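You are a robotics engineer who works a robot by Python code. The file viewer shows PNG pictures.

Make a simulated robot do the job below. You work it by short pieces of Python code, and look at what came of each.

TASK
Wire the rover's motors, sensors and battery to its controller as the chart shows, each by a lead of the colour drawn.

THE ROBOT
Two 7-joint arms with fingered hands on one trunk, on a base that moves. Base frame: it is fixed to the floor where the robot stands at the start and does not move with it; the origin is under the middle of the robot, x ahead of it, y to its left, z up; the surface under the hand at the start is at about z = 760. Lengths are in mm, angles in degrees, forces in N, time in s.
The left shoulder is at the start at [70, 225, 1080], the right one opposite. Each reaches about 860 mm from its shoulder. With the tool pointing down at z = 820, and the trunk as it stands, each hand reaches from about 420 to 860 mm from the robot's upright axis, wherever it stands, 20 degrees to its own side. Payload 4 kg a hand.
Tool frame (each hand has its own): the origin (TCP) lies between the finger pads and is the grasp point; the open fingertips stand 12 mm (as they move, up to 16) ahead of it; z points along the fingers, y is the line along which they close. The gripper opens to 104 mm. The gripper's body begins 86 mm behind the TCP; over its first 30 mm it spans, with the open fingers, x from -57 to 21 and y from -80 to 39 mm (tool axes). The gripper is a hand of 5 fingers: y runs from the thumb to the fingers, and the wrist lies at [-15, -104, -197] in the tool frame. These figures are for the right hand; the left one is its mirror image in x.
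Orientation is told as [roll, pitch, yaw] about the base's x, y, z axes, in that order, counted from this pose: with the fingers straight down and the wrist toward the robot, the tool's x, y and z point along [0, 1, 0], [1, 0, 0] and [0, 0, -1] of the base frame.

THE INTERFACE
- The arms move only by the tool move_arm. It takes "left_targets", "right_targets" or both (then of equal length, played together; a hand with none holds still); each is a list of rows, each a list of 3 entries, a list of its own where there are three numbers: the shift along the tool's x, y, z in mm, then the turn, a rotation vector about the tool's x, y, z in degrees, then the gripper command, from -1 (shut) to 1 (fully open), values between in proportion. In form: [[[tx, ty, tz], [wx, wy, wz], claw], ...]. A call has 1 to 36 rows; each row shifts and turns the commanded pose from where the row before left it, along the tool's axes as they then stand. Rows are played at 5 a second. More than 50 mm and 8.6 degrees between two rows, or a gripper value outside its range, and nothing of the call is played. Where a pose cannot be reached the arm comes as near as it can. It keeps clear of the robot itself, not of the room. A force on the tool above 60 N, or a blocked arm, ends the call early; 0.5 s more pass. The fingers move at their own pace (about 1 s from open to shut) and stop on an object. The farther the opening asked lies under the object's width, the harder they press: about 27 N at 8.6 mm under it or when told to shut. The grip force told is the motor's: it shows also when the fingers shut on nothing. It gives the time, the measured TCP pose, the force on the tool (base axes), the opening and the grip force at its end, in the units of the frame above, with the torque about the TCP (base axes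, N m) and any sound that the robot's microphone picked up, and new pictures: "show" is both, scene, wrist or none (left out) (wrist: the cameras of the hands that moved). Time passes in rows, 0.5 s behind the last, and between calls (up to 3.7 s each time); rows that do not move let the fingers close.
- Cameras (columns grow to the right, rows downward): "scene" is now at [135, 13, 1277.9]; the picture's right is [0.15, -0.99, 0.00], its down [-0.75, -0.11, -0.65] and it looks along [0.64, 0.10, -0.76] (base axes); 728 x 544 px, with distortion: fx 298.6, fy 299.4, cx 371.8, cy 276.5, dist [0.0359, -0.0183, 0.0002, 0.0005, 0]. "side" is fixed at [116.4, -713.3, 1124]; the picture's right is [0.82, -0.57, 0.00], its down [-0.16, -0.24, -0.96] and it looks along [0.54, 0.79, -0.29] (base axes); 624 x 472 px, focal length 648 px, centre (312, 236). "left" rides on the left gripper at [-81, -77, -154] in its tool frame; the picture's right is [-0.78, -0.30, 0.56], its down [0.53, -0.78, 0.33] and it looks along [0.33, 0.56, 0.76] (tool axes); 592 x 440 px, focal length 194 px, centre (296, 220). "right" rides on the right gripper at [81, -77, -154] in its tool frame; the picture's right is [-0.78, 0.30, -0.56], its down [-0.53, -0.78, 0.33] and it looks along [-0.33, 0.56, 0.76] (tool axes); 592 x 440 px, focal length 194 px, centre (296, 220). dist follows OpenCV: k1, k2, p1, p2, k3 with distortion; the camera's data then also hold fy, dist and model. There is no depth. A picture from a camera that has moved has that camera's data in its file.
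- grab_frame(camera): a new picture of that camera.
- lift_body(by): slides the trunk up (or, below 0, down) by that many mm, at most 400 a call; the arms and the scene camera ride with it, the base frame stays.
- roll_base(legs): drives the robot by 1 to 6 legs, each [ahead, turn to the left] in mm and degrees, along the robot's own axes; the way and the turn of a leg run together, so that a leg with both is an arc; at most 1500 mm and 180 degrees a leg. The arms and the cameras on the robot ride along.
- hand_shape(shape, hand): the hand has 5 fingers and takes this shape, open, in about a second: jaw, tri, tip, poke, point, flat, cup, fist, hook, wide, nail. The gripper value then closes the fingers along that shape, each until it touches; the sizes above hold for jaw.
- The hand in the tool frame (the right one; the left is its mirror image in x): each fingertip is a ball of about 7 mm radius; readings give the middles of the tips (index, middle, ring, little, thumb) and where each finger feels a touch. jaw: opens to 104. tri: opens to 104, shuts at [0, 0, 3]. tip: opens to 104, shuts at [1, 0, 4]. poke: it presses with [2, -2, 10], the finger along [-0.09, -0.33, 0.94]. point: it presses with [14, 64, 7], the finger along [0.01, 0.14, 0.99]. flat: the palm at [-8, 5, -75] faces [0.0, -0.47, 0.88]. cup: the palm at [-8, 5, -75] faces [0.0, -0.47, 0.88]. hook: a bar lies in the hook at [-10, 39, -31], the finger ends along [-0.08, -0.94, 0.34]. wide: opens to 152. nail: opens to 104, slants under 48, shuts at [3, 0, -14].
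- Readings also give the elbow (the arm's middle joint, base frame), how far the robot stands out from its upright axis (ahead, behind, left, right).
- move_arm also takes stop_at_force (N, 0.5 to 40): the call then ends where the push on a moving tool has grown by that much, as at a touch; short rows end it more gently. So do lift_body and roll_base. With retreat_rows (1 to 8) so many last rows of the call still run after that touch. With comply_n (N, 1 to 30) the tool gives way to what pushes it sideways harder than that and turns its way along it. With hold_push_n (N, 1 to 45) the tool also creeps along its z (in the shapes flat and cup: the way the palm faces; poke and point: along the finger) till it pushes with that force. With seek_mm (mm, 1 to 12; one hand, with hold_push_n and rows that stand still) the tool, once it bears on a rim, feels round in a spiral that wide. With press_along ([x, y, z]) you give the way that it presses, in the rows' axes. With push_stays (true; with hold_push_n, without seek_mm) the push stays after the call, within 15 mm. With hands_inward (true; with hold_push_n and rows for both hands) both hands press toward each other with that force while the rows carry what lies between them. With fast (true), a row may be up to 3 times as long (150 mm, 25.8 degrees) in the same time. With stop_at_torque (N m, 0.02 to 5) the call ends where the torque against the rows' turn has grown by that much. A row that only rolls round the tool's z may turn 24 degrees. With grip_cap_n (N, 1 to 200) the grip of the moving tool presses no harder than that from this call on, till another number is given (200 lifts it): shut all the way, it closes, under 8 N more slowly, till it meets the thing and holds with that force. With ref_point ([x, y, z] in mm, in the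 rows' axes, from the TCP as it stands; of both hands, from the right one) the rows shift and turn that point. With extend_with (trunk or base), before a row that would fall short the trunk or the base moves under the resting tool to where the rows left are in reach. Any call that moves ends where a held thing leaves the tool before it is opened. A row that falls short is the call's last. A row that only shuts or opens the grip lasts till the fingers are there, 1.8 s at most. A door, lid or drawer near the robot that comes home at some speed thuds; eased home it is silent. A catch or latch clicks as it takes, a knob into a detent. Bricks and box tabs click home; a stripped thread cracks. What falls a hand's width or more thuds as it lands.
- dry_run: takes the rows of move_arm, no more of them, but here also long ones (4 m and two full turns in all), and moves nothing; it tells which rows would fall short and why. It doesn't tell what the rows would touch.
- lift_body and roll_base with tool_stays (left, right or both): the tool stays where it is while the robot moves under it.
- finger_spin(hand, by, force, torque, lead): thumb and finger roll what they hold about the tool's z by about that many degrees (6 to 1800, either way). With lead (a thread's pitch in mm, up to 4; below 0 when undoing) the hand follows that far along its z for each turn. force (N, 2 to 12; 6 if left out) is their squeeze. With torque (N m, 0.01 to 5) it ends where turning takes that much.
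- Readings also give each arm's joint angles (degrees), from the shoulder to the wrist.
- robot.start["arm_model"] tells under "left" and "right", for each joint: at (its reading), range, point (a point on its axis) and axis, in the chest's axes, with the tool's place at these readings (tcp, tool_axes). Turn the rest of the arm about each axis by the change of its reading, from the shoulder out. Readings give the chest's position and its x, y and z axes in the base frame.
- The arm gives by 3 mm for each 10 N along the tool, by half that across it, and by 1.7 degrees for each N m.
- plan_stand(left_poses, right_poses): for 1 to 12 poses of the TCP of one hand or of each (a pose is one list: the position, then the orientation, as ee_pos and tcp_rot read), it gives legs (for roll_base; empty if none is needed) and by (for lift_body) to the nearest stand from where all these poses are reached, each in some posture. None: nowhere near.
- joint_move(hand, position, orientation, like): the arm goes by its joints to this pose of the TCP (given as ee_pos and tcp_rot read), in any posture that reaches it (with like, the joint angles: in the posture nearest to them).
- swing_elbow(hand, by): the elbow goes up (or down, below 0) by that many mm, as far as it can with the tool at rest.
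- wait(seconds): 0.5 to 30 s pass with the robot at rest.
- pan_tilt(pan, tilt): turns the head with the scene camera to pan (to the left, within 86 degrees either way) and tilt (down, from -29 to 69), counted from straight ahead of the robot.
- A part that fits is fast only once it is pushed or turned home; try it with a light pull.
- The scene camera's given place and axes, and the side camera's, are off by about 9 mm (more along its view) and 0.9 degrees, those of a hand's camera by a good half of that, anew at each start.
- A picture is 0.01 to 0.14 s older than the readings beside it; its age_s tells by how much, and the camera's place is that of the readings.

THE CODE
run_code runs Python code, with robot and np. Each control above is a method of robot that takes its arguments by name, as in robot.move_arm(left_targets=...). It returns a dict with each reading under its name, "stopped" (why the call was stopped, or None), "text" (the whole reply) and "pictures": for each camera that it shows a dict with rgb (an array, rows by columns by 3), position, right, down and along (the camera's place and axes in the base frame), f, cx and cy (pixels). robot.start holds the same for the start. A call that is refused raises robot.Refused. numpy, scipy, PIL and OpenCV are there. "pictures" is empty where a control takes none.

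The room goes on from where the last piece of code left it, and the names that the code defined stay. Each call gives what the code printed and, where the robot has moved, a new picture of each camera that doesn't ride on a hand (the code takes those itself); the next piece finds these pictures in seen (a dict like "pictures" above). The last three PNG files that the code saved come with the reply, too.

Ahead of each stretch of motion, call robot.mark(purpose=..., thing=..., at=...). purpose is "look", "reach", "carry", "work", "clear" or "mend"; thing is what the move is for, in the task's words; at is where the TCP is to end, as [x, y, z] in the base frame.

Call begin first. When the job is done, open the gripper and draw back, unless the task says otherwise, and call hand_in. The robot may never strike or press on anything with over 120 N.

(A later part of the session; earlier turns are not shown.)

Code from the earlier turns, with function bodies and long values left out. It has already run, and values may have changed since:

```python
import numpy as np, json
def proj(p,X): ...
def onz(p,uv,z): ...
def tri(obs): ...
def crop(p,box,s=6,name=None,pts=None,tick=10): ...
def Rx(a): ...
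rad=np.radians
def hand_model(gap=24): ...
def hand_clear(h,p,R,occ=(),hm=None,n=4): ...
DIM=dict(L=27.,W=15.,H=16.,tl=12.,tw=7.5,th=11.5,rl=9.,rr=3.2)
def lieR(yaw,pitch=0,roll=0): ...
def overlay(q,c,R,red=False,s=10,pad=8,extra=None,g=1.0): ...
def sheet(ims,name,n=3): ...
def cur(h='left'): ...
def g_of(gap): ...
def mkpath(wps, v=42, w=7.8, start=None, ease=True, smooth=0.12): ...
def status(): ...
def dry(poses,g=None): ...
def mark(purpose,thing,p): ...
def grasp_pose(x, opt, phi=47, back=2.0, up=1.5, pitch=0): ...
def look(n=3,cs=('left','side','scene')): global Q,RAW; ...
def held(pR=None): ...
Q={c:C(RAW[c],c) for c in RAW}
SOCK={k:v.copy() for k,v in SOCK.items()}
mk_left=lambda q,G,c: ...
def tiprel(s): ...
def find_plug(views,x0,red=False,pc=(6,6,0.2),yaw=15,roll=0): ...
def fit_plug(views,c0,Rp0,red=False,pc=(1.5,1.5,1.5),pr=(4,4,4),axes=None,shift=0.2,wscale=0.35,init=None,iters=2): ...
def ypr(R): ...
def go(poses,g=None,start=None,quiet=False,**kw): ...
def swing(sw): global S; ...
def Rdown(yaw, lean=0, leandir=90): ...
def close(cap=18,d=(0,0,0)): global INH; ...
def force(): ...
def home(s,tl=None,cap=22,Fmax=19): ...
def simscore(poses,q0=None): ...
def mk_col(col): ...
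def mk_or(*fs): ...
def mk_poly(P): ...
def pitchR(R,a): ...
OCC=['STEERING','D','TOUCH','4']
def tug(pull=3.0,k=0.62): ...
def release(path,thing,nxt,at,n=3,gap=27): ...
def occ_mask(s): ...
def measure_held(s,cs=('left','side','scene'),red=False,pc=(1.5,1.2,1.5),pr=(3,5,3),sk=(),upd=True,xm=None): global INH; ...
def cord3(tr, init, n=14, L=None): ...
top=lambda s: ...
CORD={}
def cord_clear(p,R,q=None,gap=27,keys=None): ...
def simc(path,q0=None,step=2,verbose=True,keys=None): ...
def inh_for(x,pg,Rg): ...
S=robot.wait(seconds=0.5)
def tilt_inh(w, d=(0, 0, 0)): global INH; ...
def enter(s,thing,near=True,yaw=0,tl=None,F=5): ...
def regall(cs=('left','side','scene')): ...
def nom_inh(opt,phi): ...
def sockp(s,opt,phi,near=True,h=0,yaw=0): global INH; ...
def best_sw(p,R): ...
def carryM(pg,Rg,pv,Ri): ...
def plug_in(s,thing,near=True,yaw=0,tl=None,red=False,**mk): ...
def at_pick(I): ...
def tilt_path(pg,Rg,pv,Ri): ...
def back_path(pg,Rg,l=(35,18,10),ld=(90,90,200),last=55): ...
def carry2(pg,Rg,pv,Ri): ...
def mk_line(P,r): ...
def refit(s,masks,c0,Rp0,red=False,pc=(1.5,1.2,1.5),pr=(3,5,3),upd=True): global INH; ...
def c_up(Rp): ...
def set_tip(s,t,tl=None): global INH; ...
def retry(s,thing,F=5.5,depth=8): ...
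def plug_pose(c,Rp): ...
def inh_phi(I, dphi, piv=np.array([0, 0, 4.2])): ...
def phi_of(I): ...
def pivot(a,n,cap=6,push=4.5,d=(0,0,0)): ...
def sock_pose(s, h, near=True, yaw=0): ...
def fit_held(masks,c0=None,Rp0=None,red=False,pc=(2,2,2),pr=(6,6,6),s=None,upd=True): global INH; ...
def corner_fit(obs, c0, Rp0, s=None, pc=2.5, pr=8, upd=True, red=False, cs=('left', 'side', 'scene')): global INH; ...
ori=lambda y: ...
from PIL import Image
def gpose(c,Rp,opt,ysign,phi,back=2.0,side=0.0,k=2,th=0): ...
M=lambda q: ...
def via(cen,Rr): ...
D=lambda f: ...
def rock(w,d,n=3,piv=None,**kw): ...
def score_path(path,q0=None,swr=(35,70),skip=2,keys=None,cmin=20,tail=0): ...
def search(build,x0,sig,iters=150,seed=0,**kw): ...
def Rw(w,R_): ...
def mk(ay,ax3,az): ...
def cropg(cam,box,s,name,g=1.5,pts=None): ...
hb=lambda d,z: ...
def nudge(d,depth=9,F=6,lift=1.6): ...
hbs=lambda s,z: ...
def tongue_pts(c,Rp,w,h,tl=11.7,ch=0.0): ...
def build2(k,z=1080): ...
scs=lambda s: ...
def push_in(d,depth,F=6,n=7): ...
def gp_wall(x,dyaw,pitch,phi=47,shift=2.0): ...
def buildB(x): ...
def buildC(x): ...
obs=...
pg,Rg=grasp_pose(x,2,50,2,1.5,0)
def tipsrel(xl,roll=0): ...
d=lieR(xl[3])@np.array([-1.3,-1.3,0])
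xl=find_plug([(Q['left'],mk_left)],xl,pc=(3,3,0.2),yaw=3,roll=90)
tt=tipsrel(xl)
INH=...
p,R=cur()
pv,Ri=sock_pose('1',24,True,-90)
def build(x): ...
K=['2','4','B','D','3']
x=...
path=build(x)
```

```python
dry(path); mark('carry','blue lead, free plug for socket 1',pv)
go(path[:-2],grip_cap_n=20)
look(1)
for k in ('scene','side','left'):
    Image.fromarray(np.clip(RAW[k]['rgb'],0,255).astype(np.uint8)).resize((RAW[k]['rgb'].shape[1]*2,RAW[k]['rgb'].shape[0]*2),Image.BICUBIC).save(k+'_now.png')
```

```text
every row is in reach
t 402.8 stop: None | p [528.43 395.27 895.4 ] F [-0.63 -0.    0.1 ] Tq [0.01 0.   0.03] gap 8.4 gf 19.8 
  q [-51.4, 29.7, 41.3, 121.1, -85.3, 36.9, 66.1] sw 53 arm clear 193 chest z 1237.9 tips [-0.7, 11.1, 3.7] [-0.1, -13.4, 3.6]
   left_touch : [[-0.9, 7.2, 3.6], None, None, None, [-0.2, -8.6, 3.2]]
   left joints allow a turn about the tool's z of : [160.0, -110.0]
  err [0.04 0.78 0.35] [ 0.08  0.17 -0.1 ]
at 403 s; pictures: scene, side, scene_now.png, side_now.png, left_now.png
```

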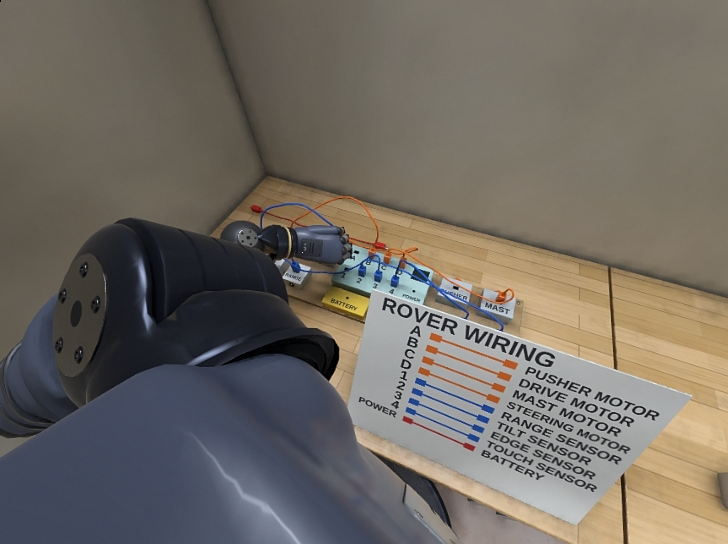

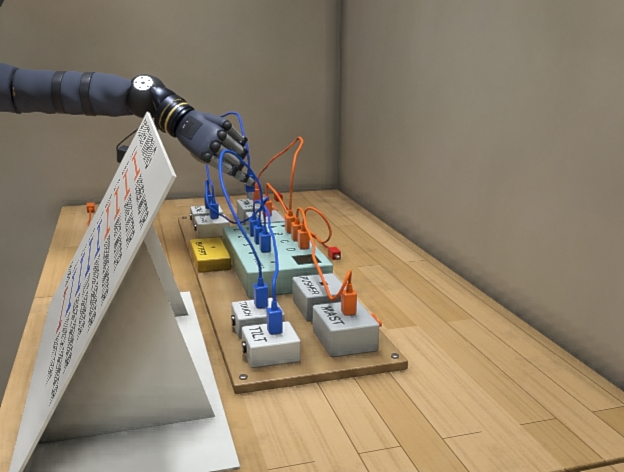

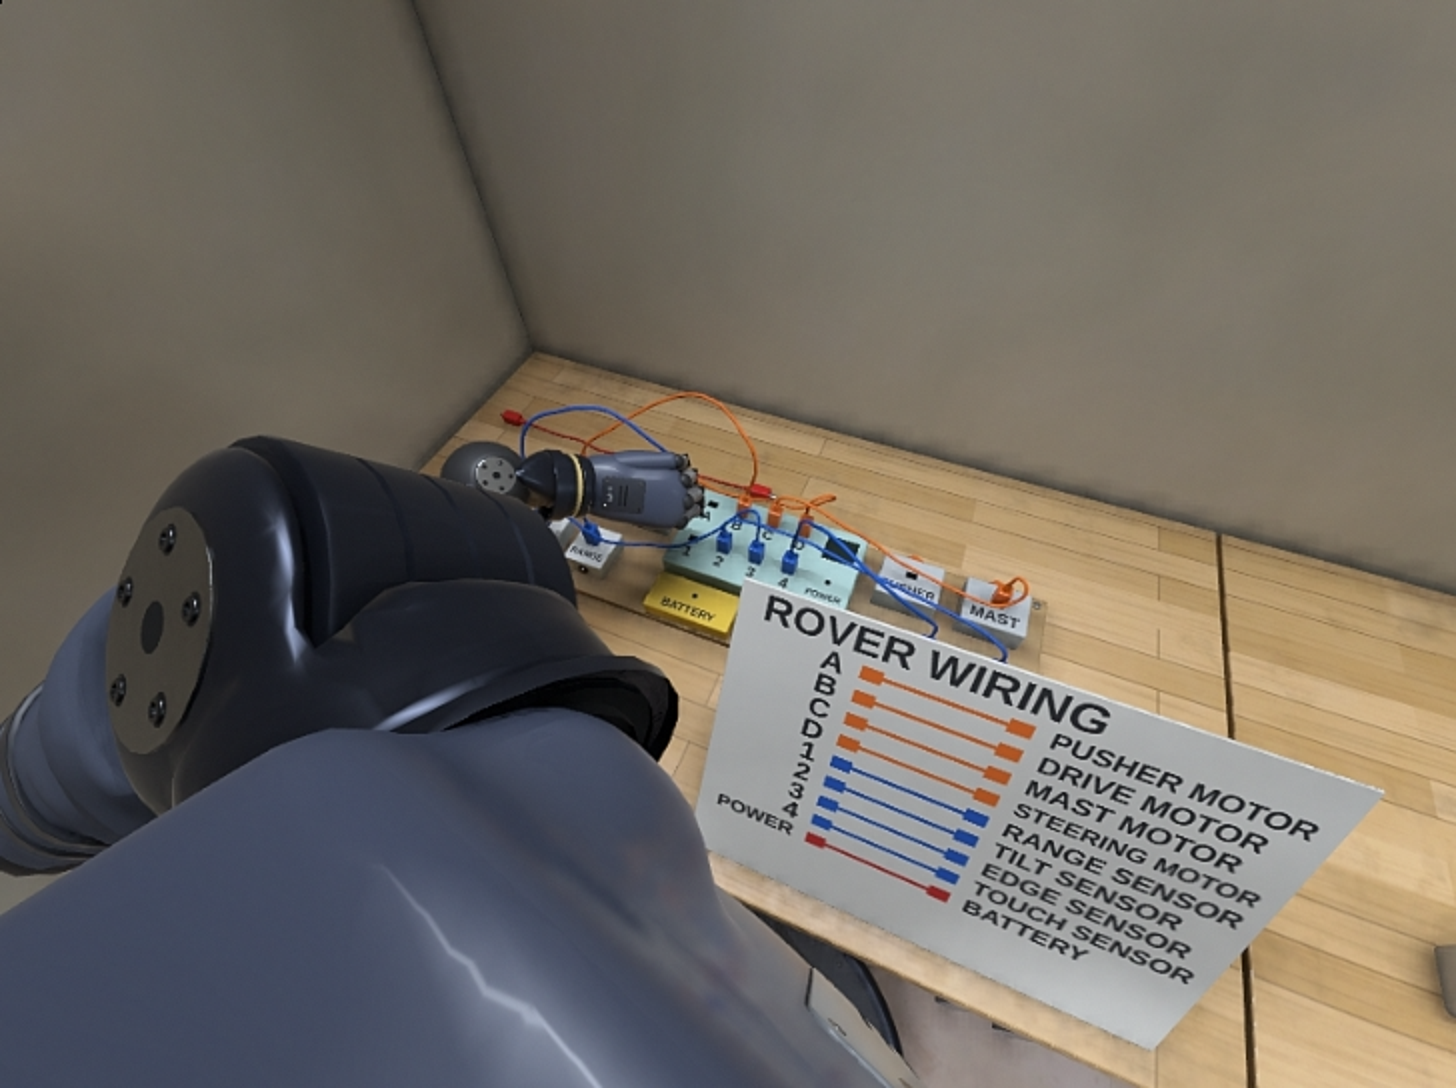

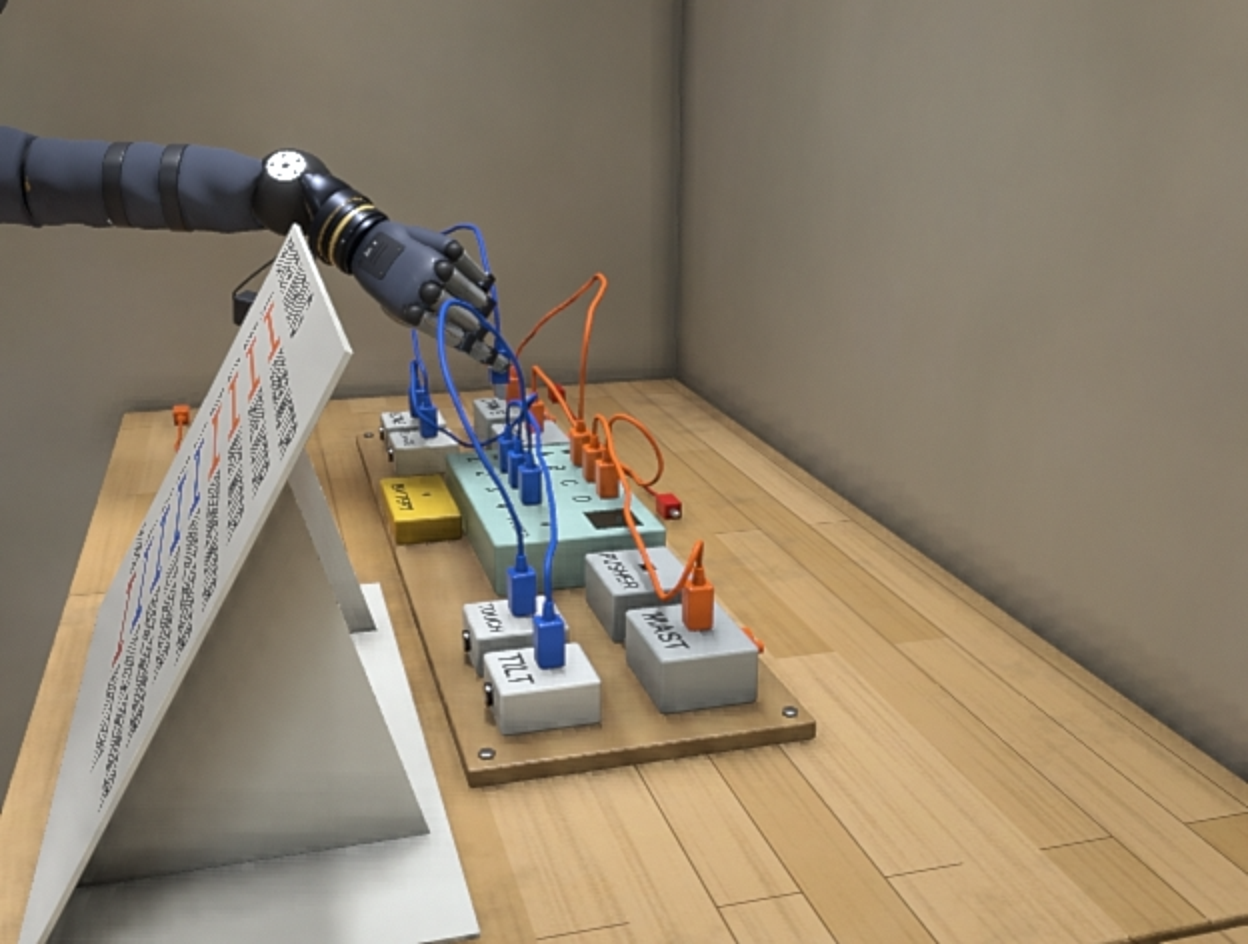

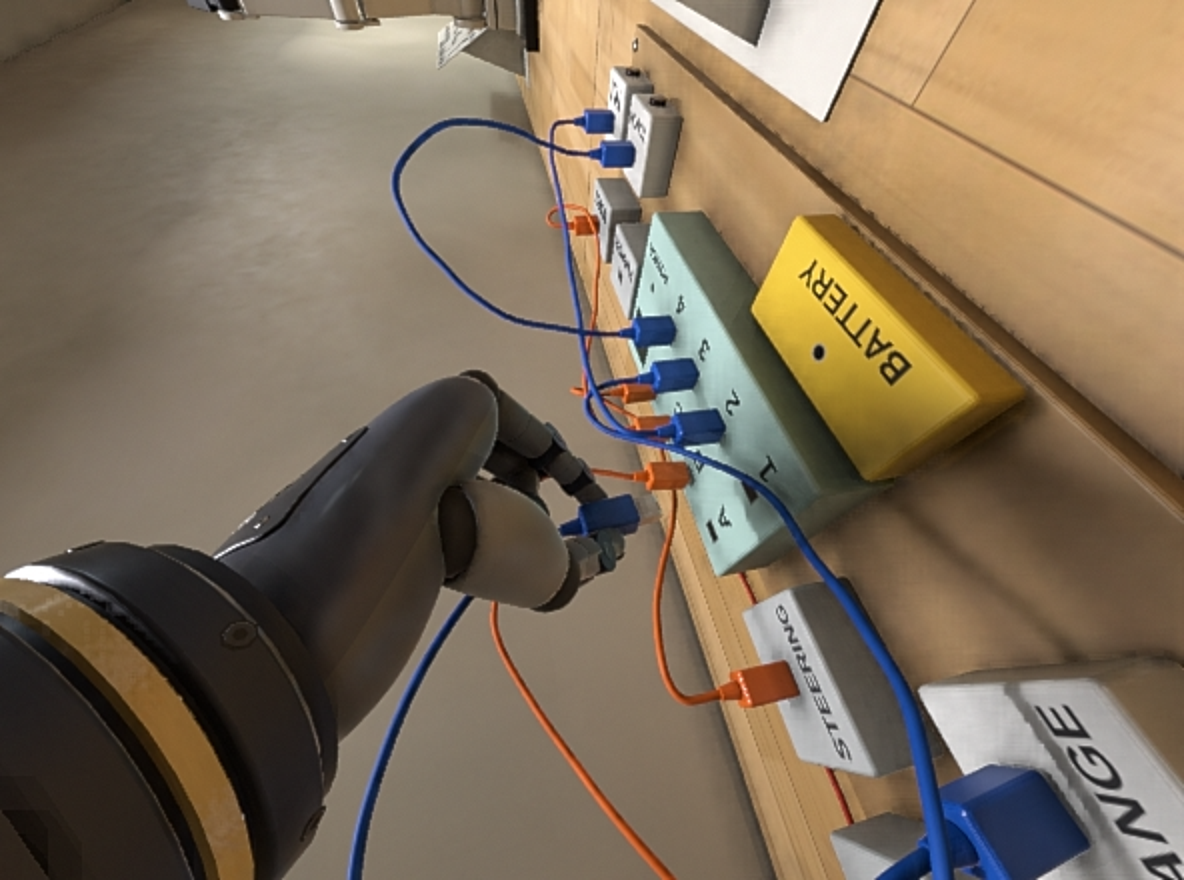

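```python
look(3); regall()
t3=[(Q['left'],[(320,189),(306,192),(299,198),(302,208),(315,216),(340,224),(360,232),(378,243),(392,257),(405,275),(425,300),(445,325),(458,355),(465,395),(471,435)]),
    (Q['scene'],[(378,269),(378.5,260),(376,255),(372,254.5),(365,258),(357,262.5),(350,268),(343,272),(332,273.5),(318,272),(305,270.5),(293,265),(283,257)]),
    (Q['side'],[(258,218),(259,208),(262,201),(267,197),(254,211),(246,219),(238,222),(230,220),(221,214)])]
CORD['3']=cord3(t3,CORD['3'],n=20); print(CORD['3'][24:80:4].round())
```

```text
no sockets
cord length 366 cost 8.4
[[541. 340. 860.]
 [542. 352. 857.]
 [536. 361. 854.]
 [527. 364. 846.]
 [521. 370. 838.]
 [518. 379. 831.]
 [511. 388. 826.]
 [505. 398. 824.]
 [500. 409. 824.]
 [495. 420. 823.]
 [490. 431. 823.]
 [487. 443. 825.]
 [484. 454. 824.]
 [480. 466. 823.]]
at 403 s; pictures: none, as the robot has not moved
```

```python
ph,_=sock_pose('1',16.5,True,-90)
go(mkpath([(ph+[5,1.5,16],Ri),(ph,Ri)],v=13,w=4))
look(6); regall(('left','side'))
cropg('left',(272,236,346,280),15,'a.png',1.6,proj(Q['left'],scs('1')))
cropg('side',(236,192,266,236),20,'b.png',1.4,proj(Q['side'],scs('1')))
```

```text
t 404.5 stop: None | p [524.09 394.99 846.6 ] F [ 0.63  0.95 -0.5 ] Tq [-0.02 -0.03  0.01] gap 8.4 gf 20.1 
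  q [-48.1, 27.3, 35.0, 115.5, -86.0, 35.3, 57.0] sw 51 arm clear 167 chest z 1237.9 tips [-0.7, 11.1, 3.7] [-0.1, -13.4, 3.6]
   left_touch : [[-1.1, 7.2, 3.8], None, None, None, [0.4, -8.7, 2.8]]
   left joints allow a turn about the tool's z of : [100.0, -70.0]
  err [-1.61  1.37  0.06] [-0.23 -0.36 -0.07]
no sockets
at 405 s; pictures: scene, side, a.png, b.png
```

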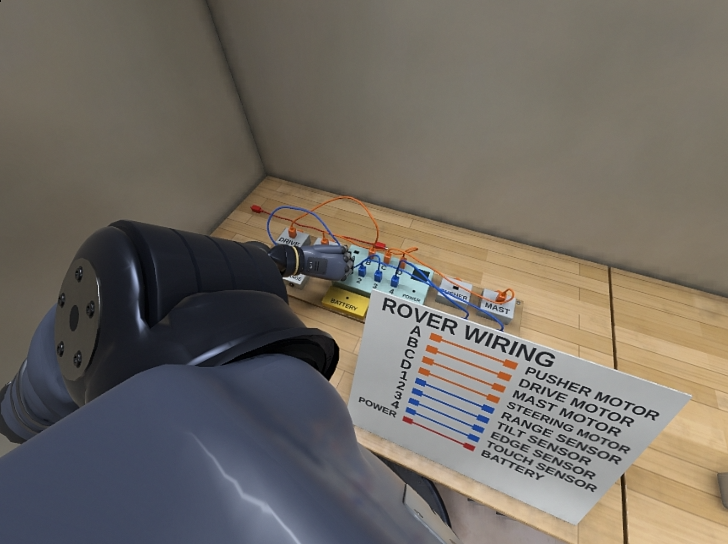

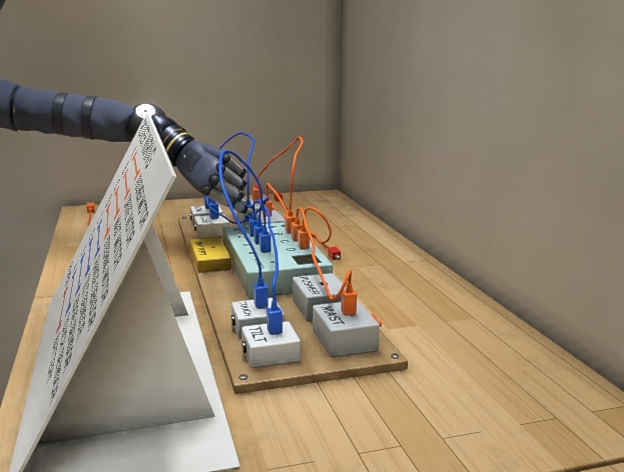

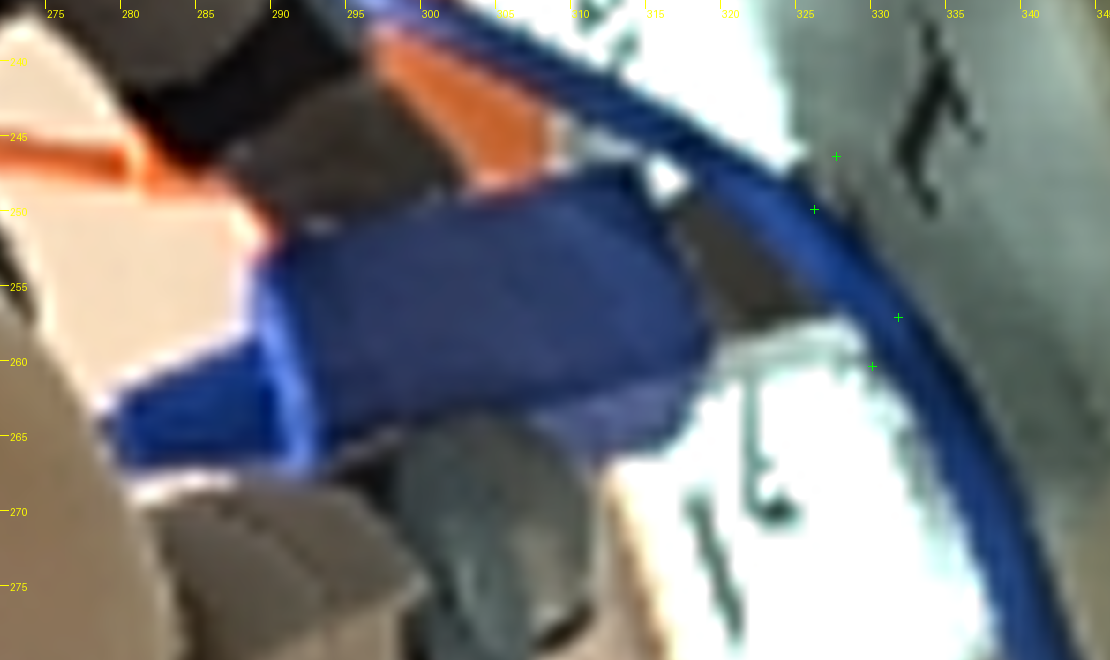

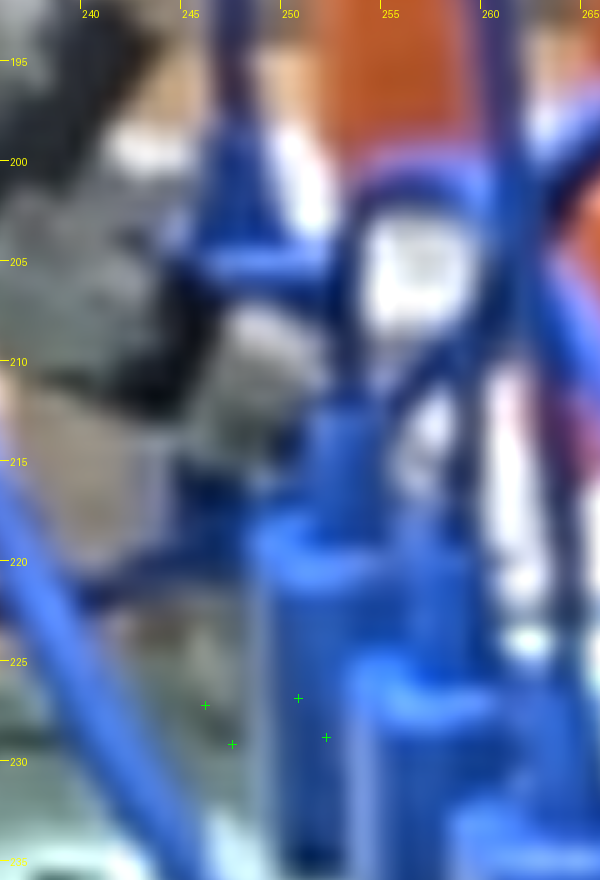

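```python
import inspect
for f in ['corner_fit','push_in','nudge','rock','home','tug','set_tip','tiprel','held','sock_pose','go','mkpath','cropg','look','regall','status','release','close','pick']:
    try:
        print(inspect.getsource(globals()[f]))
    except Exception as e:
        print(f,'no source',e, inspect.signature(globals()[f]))
```

```text
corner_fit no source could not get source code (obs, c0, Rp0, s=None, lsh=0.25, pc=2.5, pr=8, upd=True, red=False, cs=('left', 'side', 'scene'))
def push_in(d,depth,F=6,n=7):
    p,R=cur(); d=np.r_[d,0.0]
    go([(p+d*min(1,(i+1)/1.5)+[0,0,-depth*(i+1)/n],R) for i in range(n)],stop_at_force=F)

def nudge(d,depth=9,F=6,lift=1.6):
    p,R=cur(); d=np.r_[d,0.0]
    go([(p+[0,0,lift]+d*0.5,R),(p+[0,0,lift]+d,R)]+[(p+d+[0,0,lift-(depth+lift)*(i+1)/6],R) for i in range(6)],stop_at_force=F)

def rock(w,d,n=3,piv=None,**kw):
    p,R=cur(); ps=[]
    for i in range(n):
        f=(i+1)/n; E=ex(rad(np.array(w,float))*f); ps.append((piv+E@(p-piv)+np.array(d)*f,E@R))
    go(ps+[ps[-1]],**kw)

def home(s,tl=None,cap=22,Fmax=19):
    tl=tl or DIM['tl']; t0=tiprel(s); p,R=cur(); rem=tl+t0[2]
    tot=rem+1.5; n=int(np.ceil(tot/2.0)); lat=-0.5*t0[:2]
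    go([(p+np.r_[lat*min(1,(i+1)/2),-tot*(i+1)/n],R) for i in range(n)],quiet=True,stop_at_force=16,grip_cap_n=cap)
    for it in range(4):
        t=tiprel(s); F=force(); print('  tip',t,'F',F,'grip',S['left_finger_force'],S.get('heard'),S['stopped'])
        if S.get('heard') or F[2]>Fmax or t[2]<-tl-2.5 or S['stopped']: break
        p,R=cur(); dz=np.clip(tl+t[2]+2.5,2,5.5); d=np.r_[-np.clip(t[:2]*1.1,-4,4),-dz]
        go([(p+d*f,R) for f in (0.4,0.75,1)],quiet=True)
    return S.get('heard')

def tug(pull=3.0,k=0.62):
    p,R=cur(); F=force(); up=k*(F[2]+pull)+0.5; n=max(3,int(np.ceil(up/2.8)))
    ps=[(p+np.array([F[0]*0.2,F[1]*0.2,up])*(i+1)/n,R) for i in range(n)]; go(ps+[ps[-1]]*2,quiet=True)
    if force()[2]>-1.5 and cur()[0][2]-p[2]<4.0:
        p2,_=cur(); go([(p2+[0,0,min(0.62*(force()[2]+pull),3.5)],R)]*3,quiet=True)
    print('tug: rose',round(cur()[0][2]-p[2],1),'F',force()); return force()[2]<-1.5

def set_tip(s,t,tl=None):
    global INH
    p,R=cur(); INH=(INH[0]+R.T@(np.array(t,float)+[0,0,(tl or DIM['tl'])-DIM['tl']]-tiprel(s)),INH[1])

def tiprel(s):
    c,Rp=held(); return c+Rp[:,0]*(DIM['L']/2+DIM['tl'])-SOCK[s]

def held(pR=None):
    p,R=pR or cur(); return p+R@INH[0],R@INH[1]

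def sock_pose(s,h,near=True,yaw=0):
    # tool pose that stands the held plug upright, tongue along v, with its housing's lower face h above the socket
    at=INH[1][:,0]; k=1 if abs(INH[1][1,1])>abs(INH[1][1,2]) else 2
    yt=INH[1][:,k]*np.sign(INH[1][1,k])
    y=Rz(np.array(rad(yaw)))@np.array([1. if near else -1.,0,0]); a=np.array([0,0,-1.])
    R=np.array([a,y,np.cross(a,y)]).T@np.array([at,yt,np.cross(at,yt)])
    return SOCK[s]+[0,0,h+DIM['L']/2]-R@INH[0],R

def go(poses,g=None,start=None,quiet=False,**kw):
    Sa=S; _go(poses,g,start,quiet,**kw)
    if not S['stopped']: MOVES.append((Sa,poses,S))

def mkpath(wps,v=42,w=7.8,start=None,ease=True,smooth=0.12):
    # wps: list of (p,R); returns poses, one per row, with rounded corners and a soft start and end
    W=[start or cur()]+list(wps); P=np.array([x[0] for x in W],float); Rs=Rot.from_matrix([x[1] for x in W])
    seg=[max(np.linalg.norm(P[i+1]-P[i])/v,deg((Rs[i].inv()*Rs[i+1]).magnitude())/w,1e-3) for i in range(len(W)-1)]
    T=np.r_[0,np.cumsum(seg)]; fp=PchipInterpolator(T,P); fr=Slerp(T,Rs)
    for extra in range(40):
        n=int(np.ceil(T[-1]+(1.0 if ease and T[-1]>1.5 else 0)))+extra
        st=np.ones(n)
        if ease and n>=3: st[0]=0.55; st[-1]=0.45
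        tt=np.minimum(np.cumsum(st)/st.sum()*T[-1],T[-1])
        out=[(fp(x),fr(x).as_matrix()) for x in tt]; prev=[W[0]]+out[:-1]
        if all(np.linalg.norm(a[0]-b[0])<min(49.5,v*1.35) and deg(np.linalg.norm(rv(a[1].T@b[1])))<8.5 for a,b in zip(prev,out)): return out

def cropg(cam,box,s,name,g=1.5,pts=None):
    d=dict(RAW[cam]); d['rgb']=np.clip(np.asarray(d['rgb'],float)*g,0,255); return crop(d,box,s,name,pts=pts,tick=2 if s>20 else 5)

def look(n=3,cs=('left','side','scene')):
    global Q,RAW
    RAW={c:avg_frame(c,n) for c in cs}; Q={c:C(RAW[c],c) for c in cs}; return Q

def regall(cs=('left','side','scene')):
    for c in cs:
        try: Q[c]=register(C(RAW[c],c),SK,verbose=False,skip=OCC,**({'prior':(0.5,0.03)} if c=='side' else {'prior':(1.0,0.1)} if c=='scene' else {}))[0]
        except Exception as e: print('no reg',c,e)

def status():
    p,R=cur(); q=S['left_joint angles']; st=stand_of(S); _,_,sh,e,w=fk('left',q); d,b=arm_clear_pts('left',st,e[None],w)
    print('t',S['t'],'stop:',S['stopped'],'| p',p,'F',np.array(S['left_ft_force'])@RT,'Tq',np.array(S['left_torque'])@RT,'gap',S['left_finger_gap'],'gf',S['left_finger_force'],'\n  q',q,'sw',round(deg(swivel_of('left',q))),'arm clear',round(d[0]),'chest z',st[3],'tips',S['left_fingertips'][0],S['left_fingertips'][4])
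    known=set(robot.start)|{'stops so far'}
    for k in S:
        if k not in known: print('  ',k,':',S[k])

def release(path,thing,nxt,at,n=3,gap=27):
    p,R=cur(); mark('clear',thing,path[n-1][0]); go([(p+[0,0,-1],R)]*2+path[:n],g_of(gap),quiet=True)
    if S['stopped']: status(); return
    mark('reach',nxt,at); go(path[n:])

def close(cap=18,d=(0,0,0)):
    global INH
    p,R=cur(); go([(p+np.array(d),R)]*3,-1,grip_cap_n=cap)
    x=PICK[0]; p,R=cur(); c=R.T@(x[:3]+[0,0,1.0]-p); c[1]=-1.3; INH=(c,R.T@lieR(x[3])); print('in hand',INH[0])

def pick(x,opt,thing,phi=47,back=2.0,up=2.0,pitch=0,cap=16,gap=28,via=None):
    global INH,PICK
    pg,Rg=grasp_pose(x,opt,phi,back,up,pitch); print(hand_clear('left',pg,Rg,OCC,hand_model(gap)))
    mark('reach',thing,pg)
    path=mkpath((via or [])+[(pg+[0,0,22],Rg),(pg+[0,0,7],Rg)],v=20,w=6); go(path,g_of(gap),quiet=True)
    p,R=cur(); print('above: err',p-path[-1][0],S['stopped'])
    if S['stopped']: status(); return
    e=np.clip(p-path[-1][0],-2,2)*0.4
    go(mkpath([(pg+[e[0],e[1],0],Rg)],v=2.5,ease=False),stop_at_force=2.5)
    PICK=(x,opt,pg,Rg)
at 405 s; pictures: none, as the robot has not moved
```

```python
status()
print(type(obs), obs)
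look(3); regall()
c,Rp=held(); print(c,Rp,tiprel('1'))
cropg('left',(270,230,350,285),12,'a.png',1.5,pts=scs('1'))
cropg('side',(225,185,275,240),14,'b.png',1.5,pts=scs('1'))
```

```text
t 404.5 stop: None | p [524.09 394.99 846.6 ] F [ 0.63  0.95 -0.5 ] Tq [-0.02 -0.03  0.01] gap 8.4 gf 20.1 
  q [-48.1, 27.3, 35.0, 115.5, -86.0, 35.3, 57.0] sw 51 arm clear 167 chest z 1237.9 tips [-0.7, 11.1, 3.7] [-0.1, -13.4, 3.6]
   left_touch : [[-1.1, 7.2, 3.8], None, None, None, [0.4, -8.7, 2.8]]
   left joints allow a turn about the tool's z of : [100.0, -70.0]
<class 'list'> [('left', 'bot', (326.2, 350.8), 0.6), ('left', 'bot', (332.9, 347.7), 0.5), ('left', 'top', (339.3, 358.5), 0.6), ('left', 'top', (332, 362), 0.7), ('left', 'top', (333, 369.5), 0.6), ('left', 'top', (340.8, 366.3), 0.7), ('left', 'rt', (339.5, 368.5), 0.8)]
no sockets
[526.21 394.87 842.47] [[ 0.01 -1.    0.  ]
 [-0.    0.    1.  ]
 [-1.   -0.01 -0.  ]] [-1.43  1.25  5.07]
Traceback (most recent call last):
  File "code273", line 5, in <module>
    cropg('left',(270,230,350,285),12,'a.png',1.5,pts=scs('1'))
    ~~~~~^^^^^^^^^^^^^^^^^^^^^^^^^^^^^^^^^^^^^^^^^^^^^^^^^^^^^^
  File "code214", line 2, in cropg
    d=dict(RAW[cam]); d['rgb']=np.clip(np.asarray(d['rgb'],float)*g,0,255); return crop(d,box,s,name,pts=pts,tick=2 if s>20 else 5)
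                                                                                   ~~~~^^^^^^^^^^^^^^^^^^^^^^^^^^^^^^^^^^^^^^^^^^^^
  File "code2", line 67, in crop
    for u,v in pts:
        ^^^
ValueError: too many values to unpack (expected 2)
at 405 s; pictures: none, as the robot has not moved
```

```python
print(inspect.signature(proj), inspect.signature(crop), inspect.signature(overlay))
def pj(c,P): return np.array([proj(Q[c],np.array(p,float)) for p in P]).reshape(-1,2)
try:
    print(pj('left',scs('1')))
except Exception as e: print(e)
cropg('left',(270,230,350,285),12,'a.png',1.5,pts=pj('left',scs('1')))
cropg('side',(225,185,275,240),14,'b.png',1.5,pts=pj('side',scs('1')))
```

```text
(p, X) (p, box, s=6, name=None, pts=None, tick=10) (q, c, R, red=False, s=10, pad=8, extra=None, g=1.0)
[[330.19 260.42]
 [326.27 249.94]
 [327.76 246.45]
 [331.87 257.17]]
at 405 s; pictures: a.png, b.png
```

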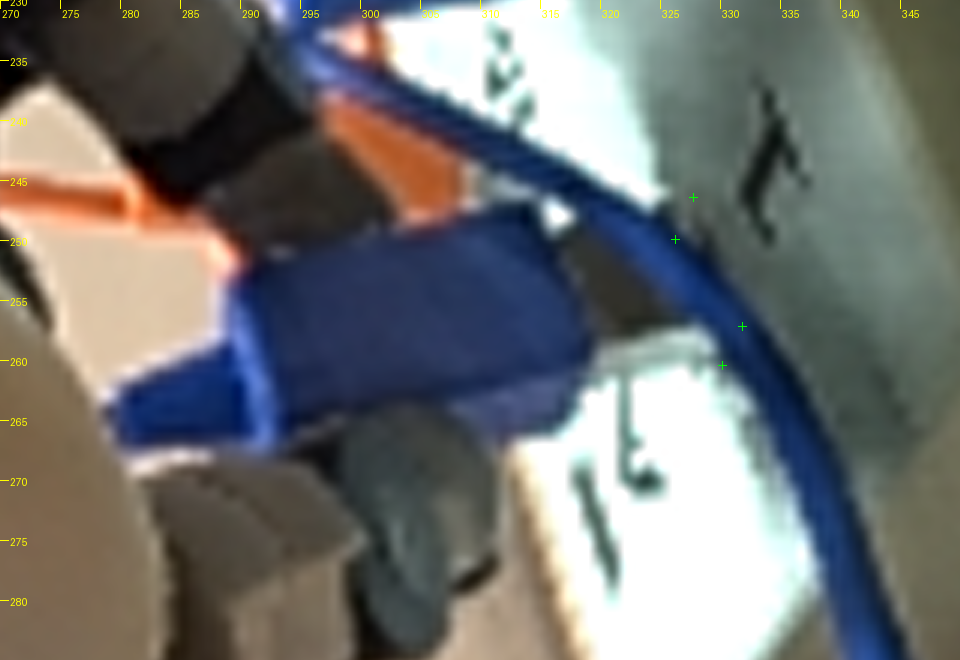

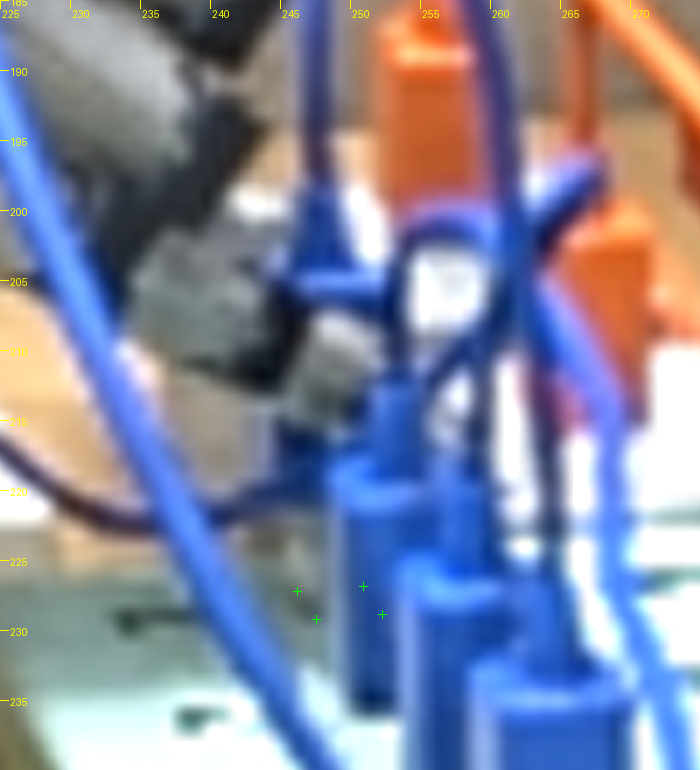

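```python
obs=[('left','top',(288.7,252.5),0.6),('left','top',(293,266),0.6),('left','bot',(314.3,246.3),0.5),('left','bot',(319.7,259.7),0.5),('left','bot',(316.5,266),0.6),
('left','rt',(279.8,265),0.9),('side','rt',(247.8,198.7),0.7),('side','rb',(248,204),0.7),('side','top',(243.7,203.7),0.8),('side','top',(252.7,205),0.8),('side','bot',(244.3,220.5),0.9)]
INH0=INH
r=corner_fit(obs,*held(),'1',cs=('left','side'),upd=False)
print(r)
```

```text
cost 11.8 axis [ 0.08 -0.05 -1.  ] wide [-0.01  1.   -0.05] in hand [-3.06  1.    7.05] phi -46.9 ('tip', array([ 1.96, -1.01,  2.57]))
  touches in plug axes [array([-3.6,  1. , -6.2]), array([-5.5,  0.8,  9.6])]
(array([527.73, 393.79, 839.86]), array([[ 0.08, -1.  , -0.01],
       [-0.05, -0.02,  1.  ],
       [-1.  , -0.08, -0.05]]))
at 405 s; pictures: a.png
```

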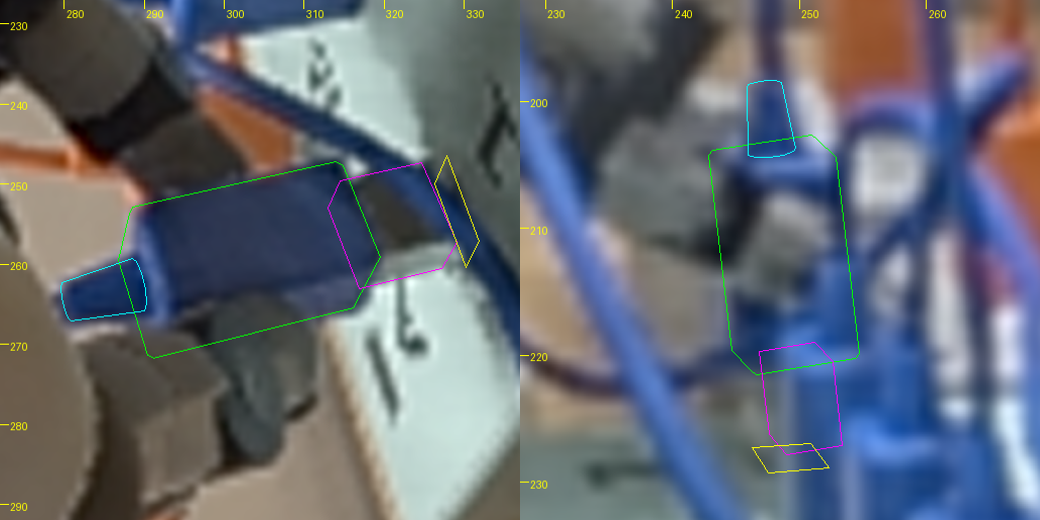

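```python
pts=np.vstack([pj('side',hbs(s,z)) for s in '234' for z in (0,28)])
c,Rp=held()
cropg('side',(238,192,278,262),14,'a.png',1.3,pts=pts)
for s in '1234': print(s,pj('side',hbs(s,28)).round(1).tolist(), pj('side',[SOCK[s]+[0,0,38]]))
for h in (12,15,17): print(h,pj('side',hbs('1',28+h)).round(1).tolist(), pj('side',[SOCK['1']+[0,0,38+h]]), pj('side',hbs('1',h)).round(1).tolist())
print(DIM)
pts=np.vstack([pj('left',hbs(s,z)) for s in '234' for z in (0,28)]+[pj('left',scs('A')),pj('left',scs('1'))])
cropg('left',(250,170,370,290),8,'b.png',1.3,pts=pts)
```

```text
1 [[252.1, 210.7], [253.7, 212.8], [245.6, 213.4], [244.1, 211.2]] [[248.71 206.19]]
2 [[256.9, 217.2], [258.7, 219.4], [250.3, 220.1], [248.7, 217.8]] [[253.52 212.6 ]]
3 [[262.3, 224.2], [264.2, 226.6], [255.5, 227.3], [253.7, 224.8]] [[258.8 219.5]]
4 [[268.2, 231.7], [270.2, 234.3], [261.2, 235.1], [259.3, 232.4]] [[264.59 226.92]]
12 [[251.9, 203.7], [253.5, 205.8], [245.4, 206.3], [243.9, 204.3]] [[248.52 199.18]] [[252.3, 219.8], [253.9, 222.0], [245.9, 222.6], [244.3, 220.4]]
15 [[251.8, 202.0], [253.5, 204.0], [245.4, 204.6], [243.8, 202.5]] [[248.48 197.43]] [[252.2, 218.1], [253.9, 220.3], [245.8, 220.9], [244.3, 218.7]]
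17 [[251.8, 200.8], [253.4, 202.9], [245.3, 203.4], [243.8, 201.4]] [[248.44 196.25]] [[252.2, 217.0], [253.8, 219.1], [245.8, 219.7], [244.3, 217.5]]
{'L': 27.8, 'W': 14.5, 'H': 14.0, 'tl': 11.5, 'tw': 7.5, 'th': 11.5, 'rl': 9.0, 'rr': 3.2}
at 405 s; pictures: a.png, b.png
```

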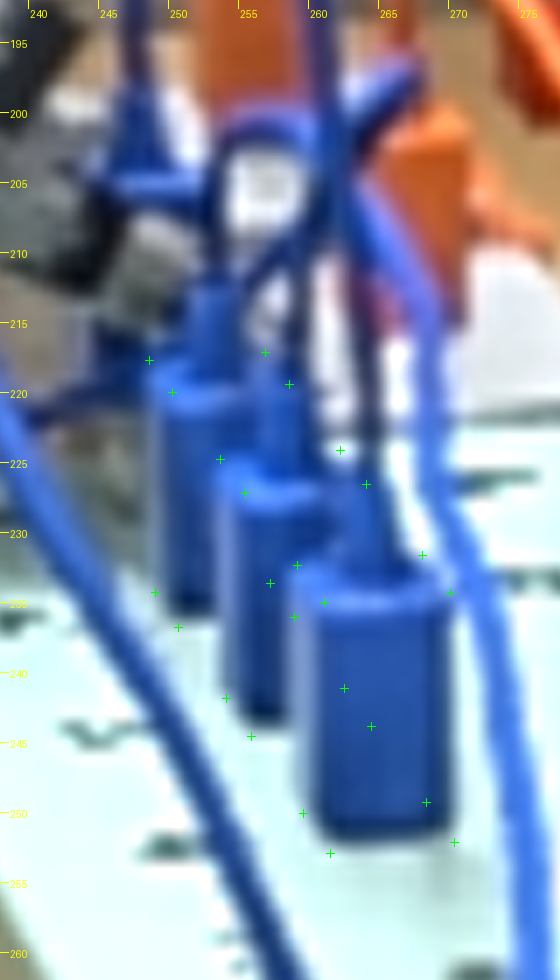

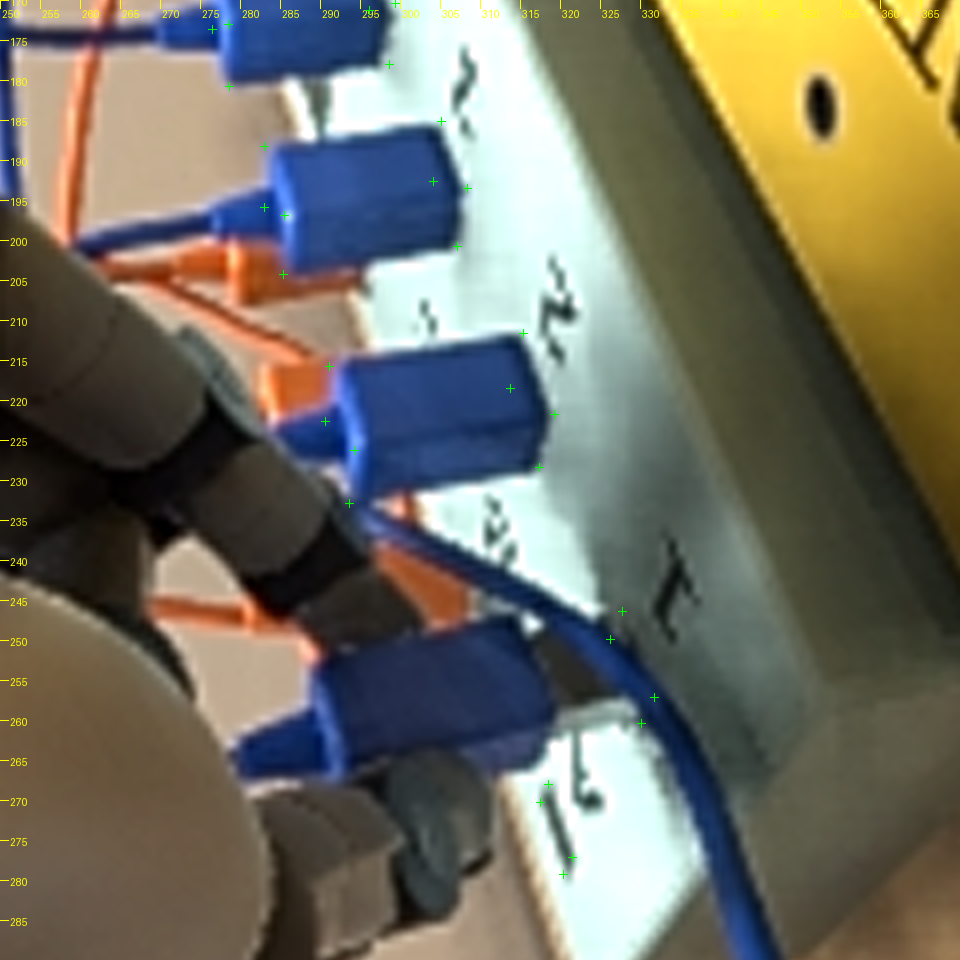

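```python
cropg('left',(305,240,340,272),26,'b.png',1.5,pts=pj('left',scs('1')))
for pr in (2,4):
    r=corner_fit(obs,*held(),'1',cs=('left','side'),upd=False,pr=pr,pc=4)
```

```text
cost 13.2 axis [ 0.05 -0.04 -1.  ] wide [-0.    1.   -0.04] in hand [-3.23  1.    6.97] phi -48.5 ('tip', array([ 1.07, -0.66,  2.42]))
  touches in plug axes [array([-3.7,  0.8, -6.2]), array([-5.4,  0.9,  9.7])]
cost 11.8 axis [ 0.07 -0.05 -1.  ] wide [-0.01  1.   -0.05] in hand [-3.09  1.04  7.1 ] phi -47.3 ('tip', array([ 1.79, -0.95,  2.5 ]))
  touches in plug axes [array([-3.7,  1. , -6.2]), array([-5.5,  0.9,  9.7])]
at 405 s; pictures: b.png, a.png
```

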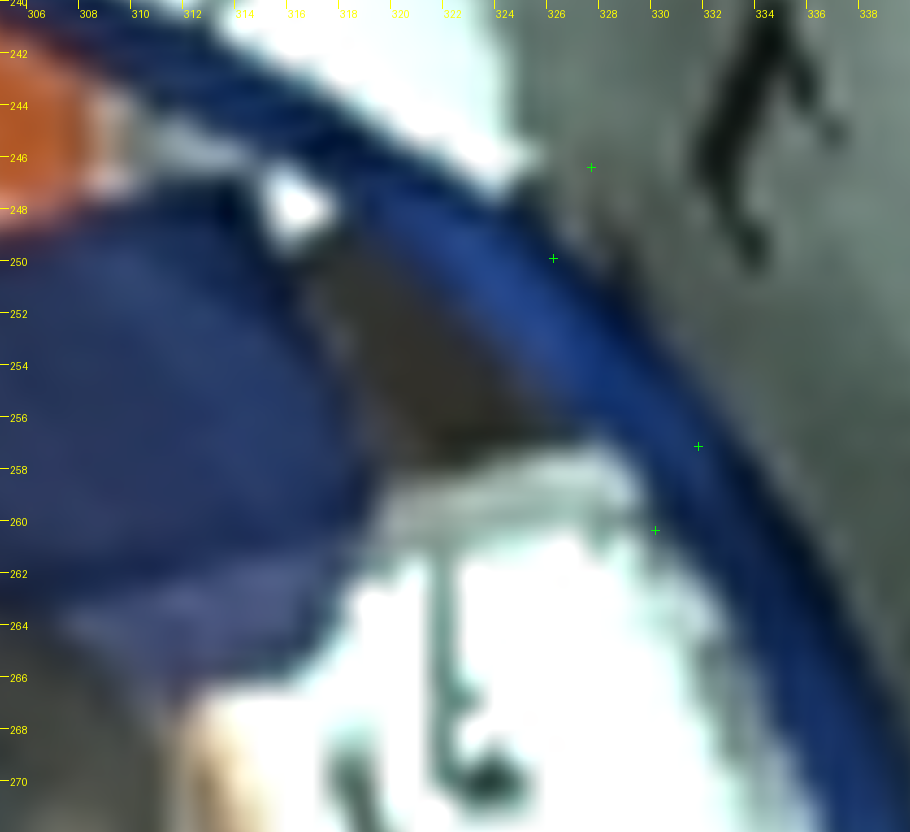

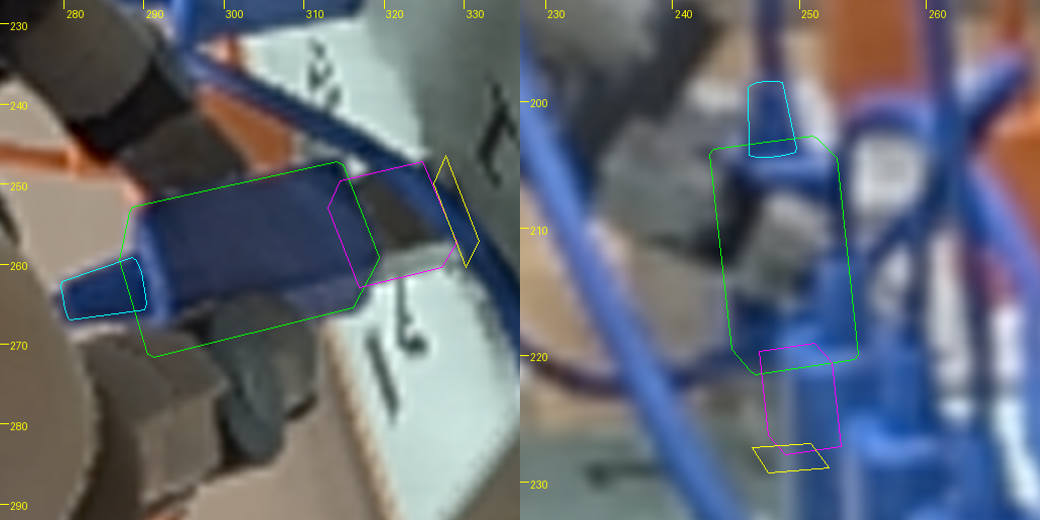

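```python
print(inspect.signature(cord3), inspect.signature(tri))
Lp=[(293,232.5),(300,237),(310,242.5),(318,246.7),(325,251.5),(331,258),(336,266),(340,275),(343,285)]
Sp=[(260,208),(256,212),(250,216.5),(246,218.7),(241,221),(236,222.3),(232,222),(228,219),(225,216)]
def epi(cA,pa,cB,tr):
    # nearest point on the densified trace
    tr=np.array(tr,float); t=np.linspace(0,len(tr)-1,200); T=np.c_[np.interp(t,np.arange(len(tr)),tr[:,0]),np.interp(t,np.arange(len(tr)),tr[:,1])]
    best=None
    for z in np.arange(790,900,0.25):
        X=onz(Q[cA],pa,z); d=np.linalg.norm(T-np.array(proj(Q[cB],X)).reshape(2),axis=1).min()
        if best is None or d<best[0]: best=(d,X)
    return best
for p in Lp:
    d,X=epi('left',p,'side',Sp); print(p,round(d,2),X.round(1))
cropg('side',(200,190,280,250),11,'a.png',1.3)
```

```text
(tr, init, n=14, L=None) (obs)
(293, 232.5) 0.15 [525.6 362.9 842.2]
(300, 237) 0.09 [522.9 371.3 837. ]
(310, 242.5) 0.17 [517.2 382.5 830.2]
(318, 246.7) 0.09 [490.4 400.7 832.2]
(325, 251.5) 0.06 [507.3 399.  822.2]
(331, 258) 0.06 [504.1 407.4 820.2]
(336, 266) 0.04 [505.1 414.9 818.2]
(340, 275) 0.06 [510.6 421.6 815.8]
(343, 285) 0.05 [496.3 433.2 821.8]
at 405 s; pictures: a.png
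```

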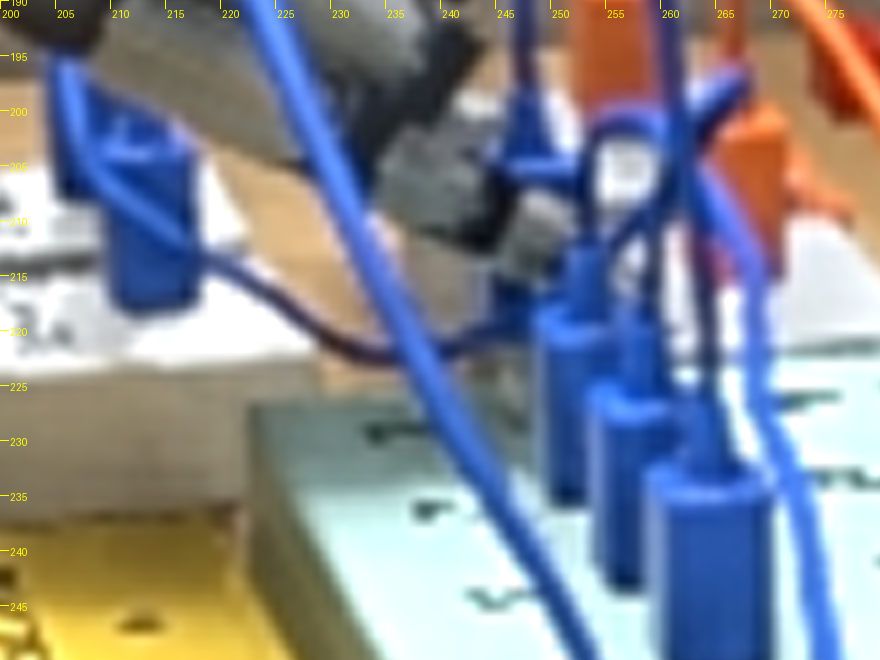

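```python
set_tip('1',(0.5,-0.5,2.4))
mark('work','blue lead into socket 1',cur()[0]+[0,0,-14])
push_in((-0.4,0.5),8.5)
status(); print(tiprel('1'))
```

```text
t 406.3 stop: None | p [524.38 393.82 839.9 ] F [-0.19 -0.7   3.  ] Tq [-0.03 -0.02 -0.01] gap 7.5 gf 20.1 
  q [-47.5, 26.8, 34.4, 114.3, -85.4, 35.3, 55.2] sw 50 arm clear 159 chest z 1237.9 tips [-0.7, 11.1, 3.7] [-0.1, -13.4, 3.6]
   left_touch : [[-1.6, 7.8, 3.9], None, None, None, [-0.1, -8.5, 3.1]]
   left joints allow a turn about the tool's z of : [150.0, -70.0]
  err [ 0.69 -1.67  1.8 ] [ 0.  -0.   0.1]
t 406.3 stop: None | p [524.38 393.82 839.9 ] F [-0.19 -0.7   3.  ] Tq [-0.03 -0.02 -0.01] gap 7.5 gf 20.1 
  q [-47.5, 26.8, 34.4, 114.3, -85.4, 35.3, 55.2] sw 50 arm clear 159 chest z 1237.9 tips [-0.7, 11.1, 3.7] [-0.1, -13.4, 3.6]
   left_touch : [[-1.6, 7.8, 3.9], None, None, None, [-0.1, -8.5, 3.1]]
   left joints allow a turn about the tool's z of : [150.0, -70.0]
[ 0.79 -1.66 -4.3 ]
at 406 s; pictures: scene, side
```

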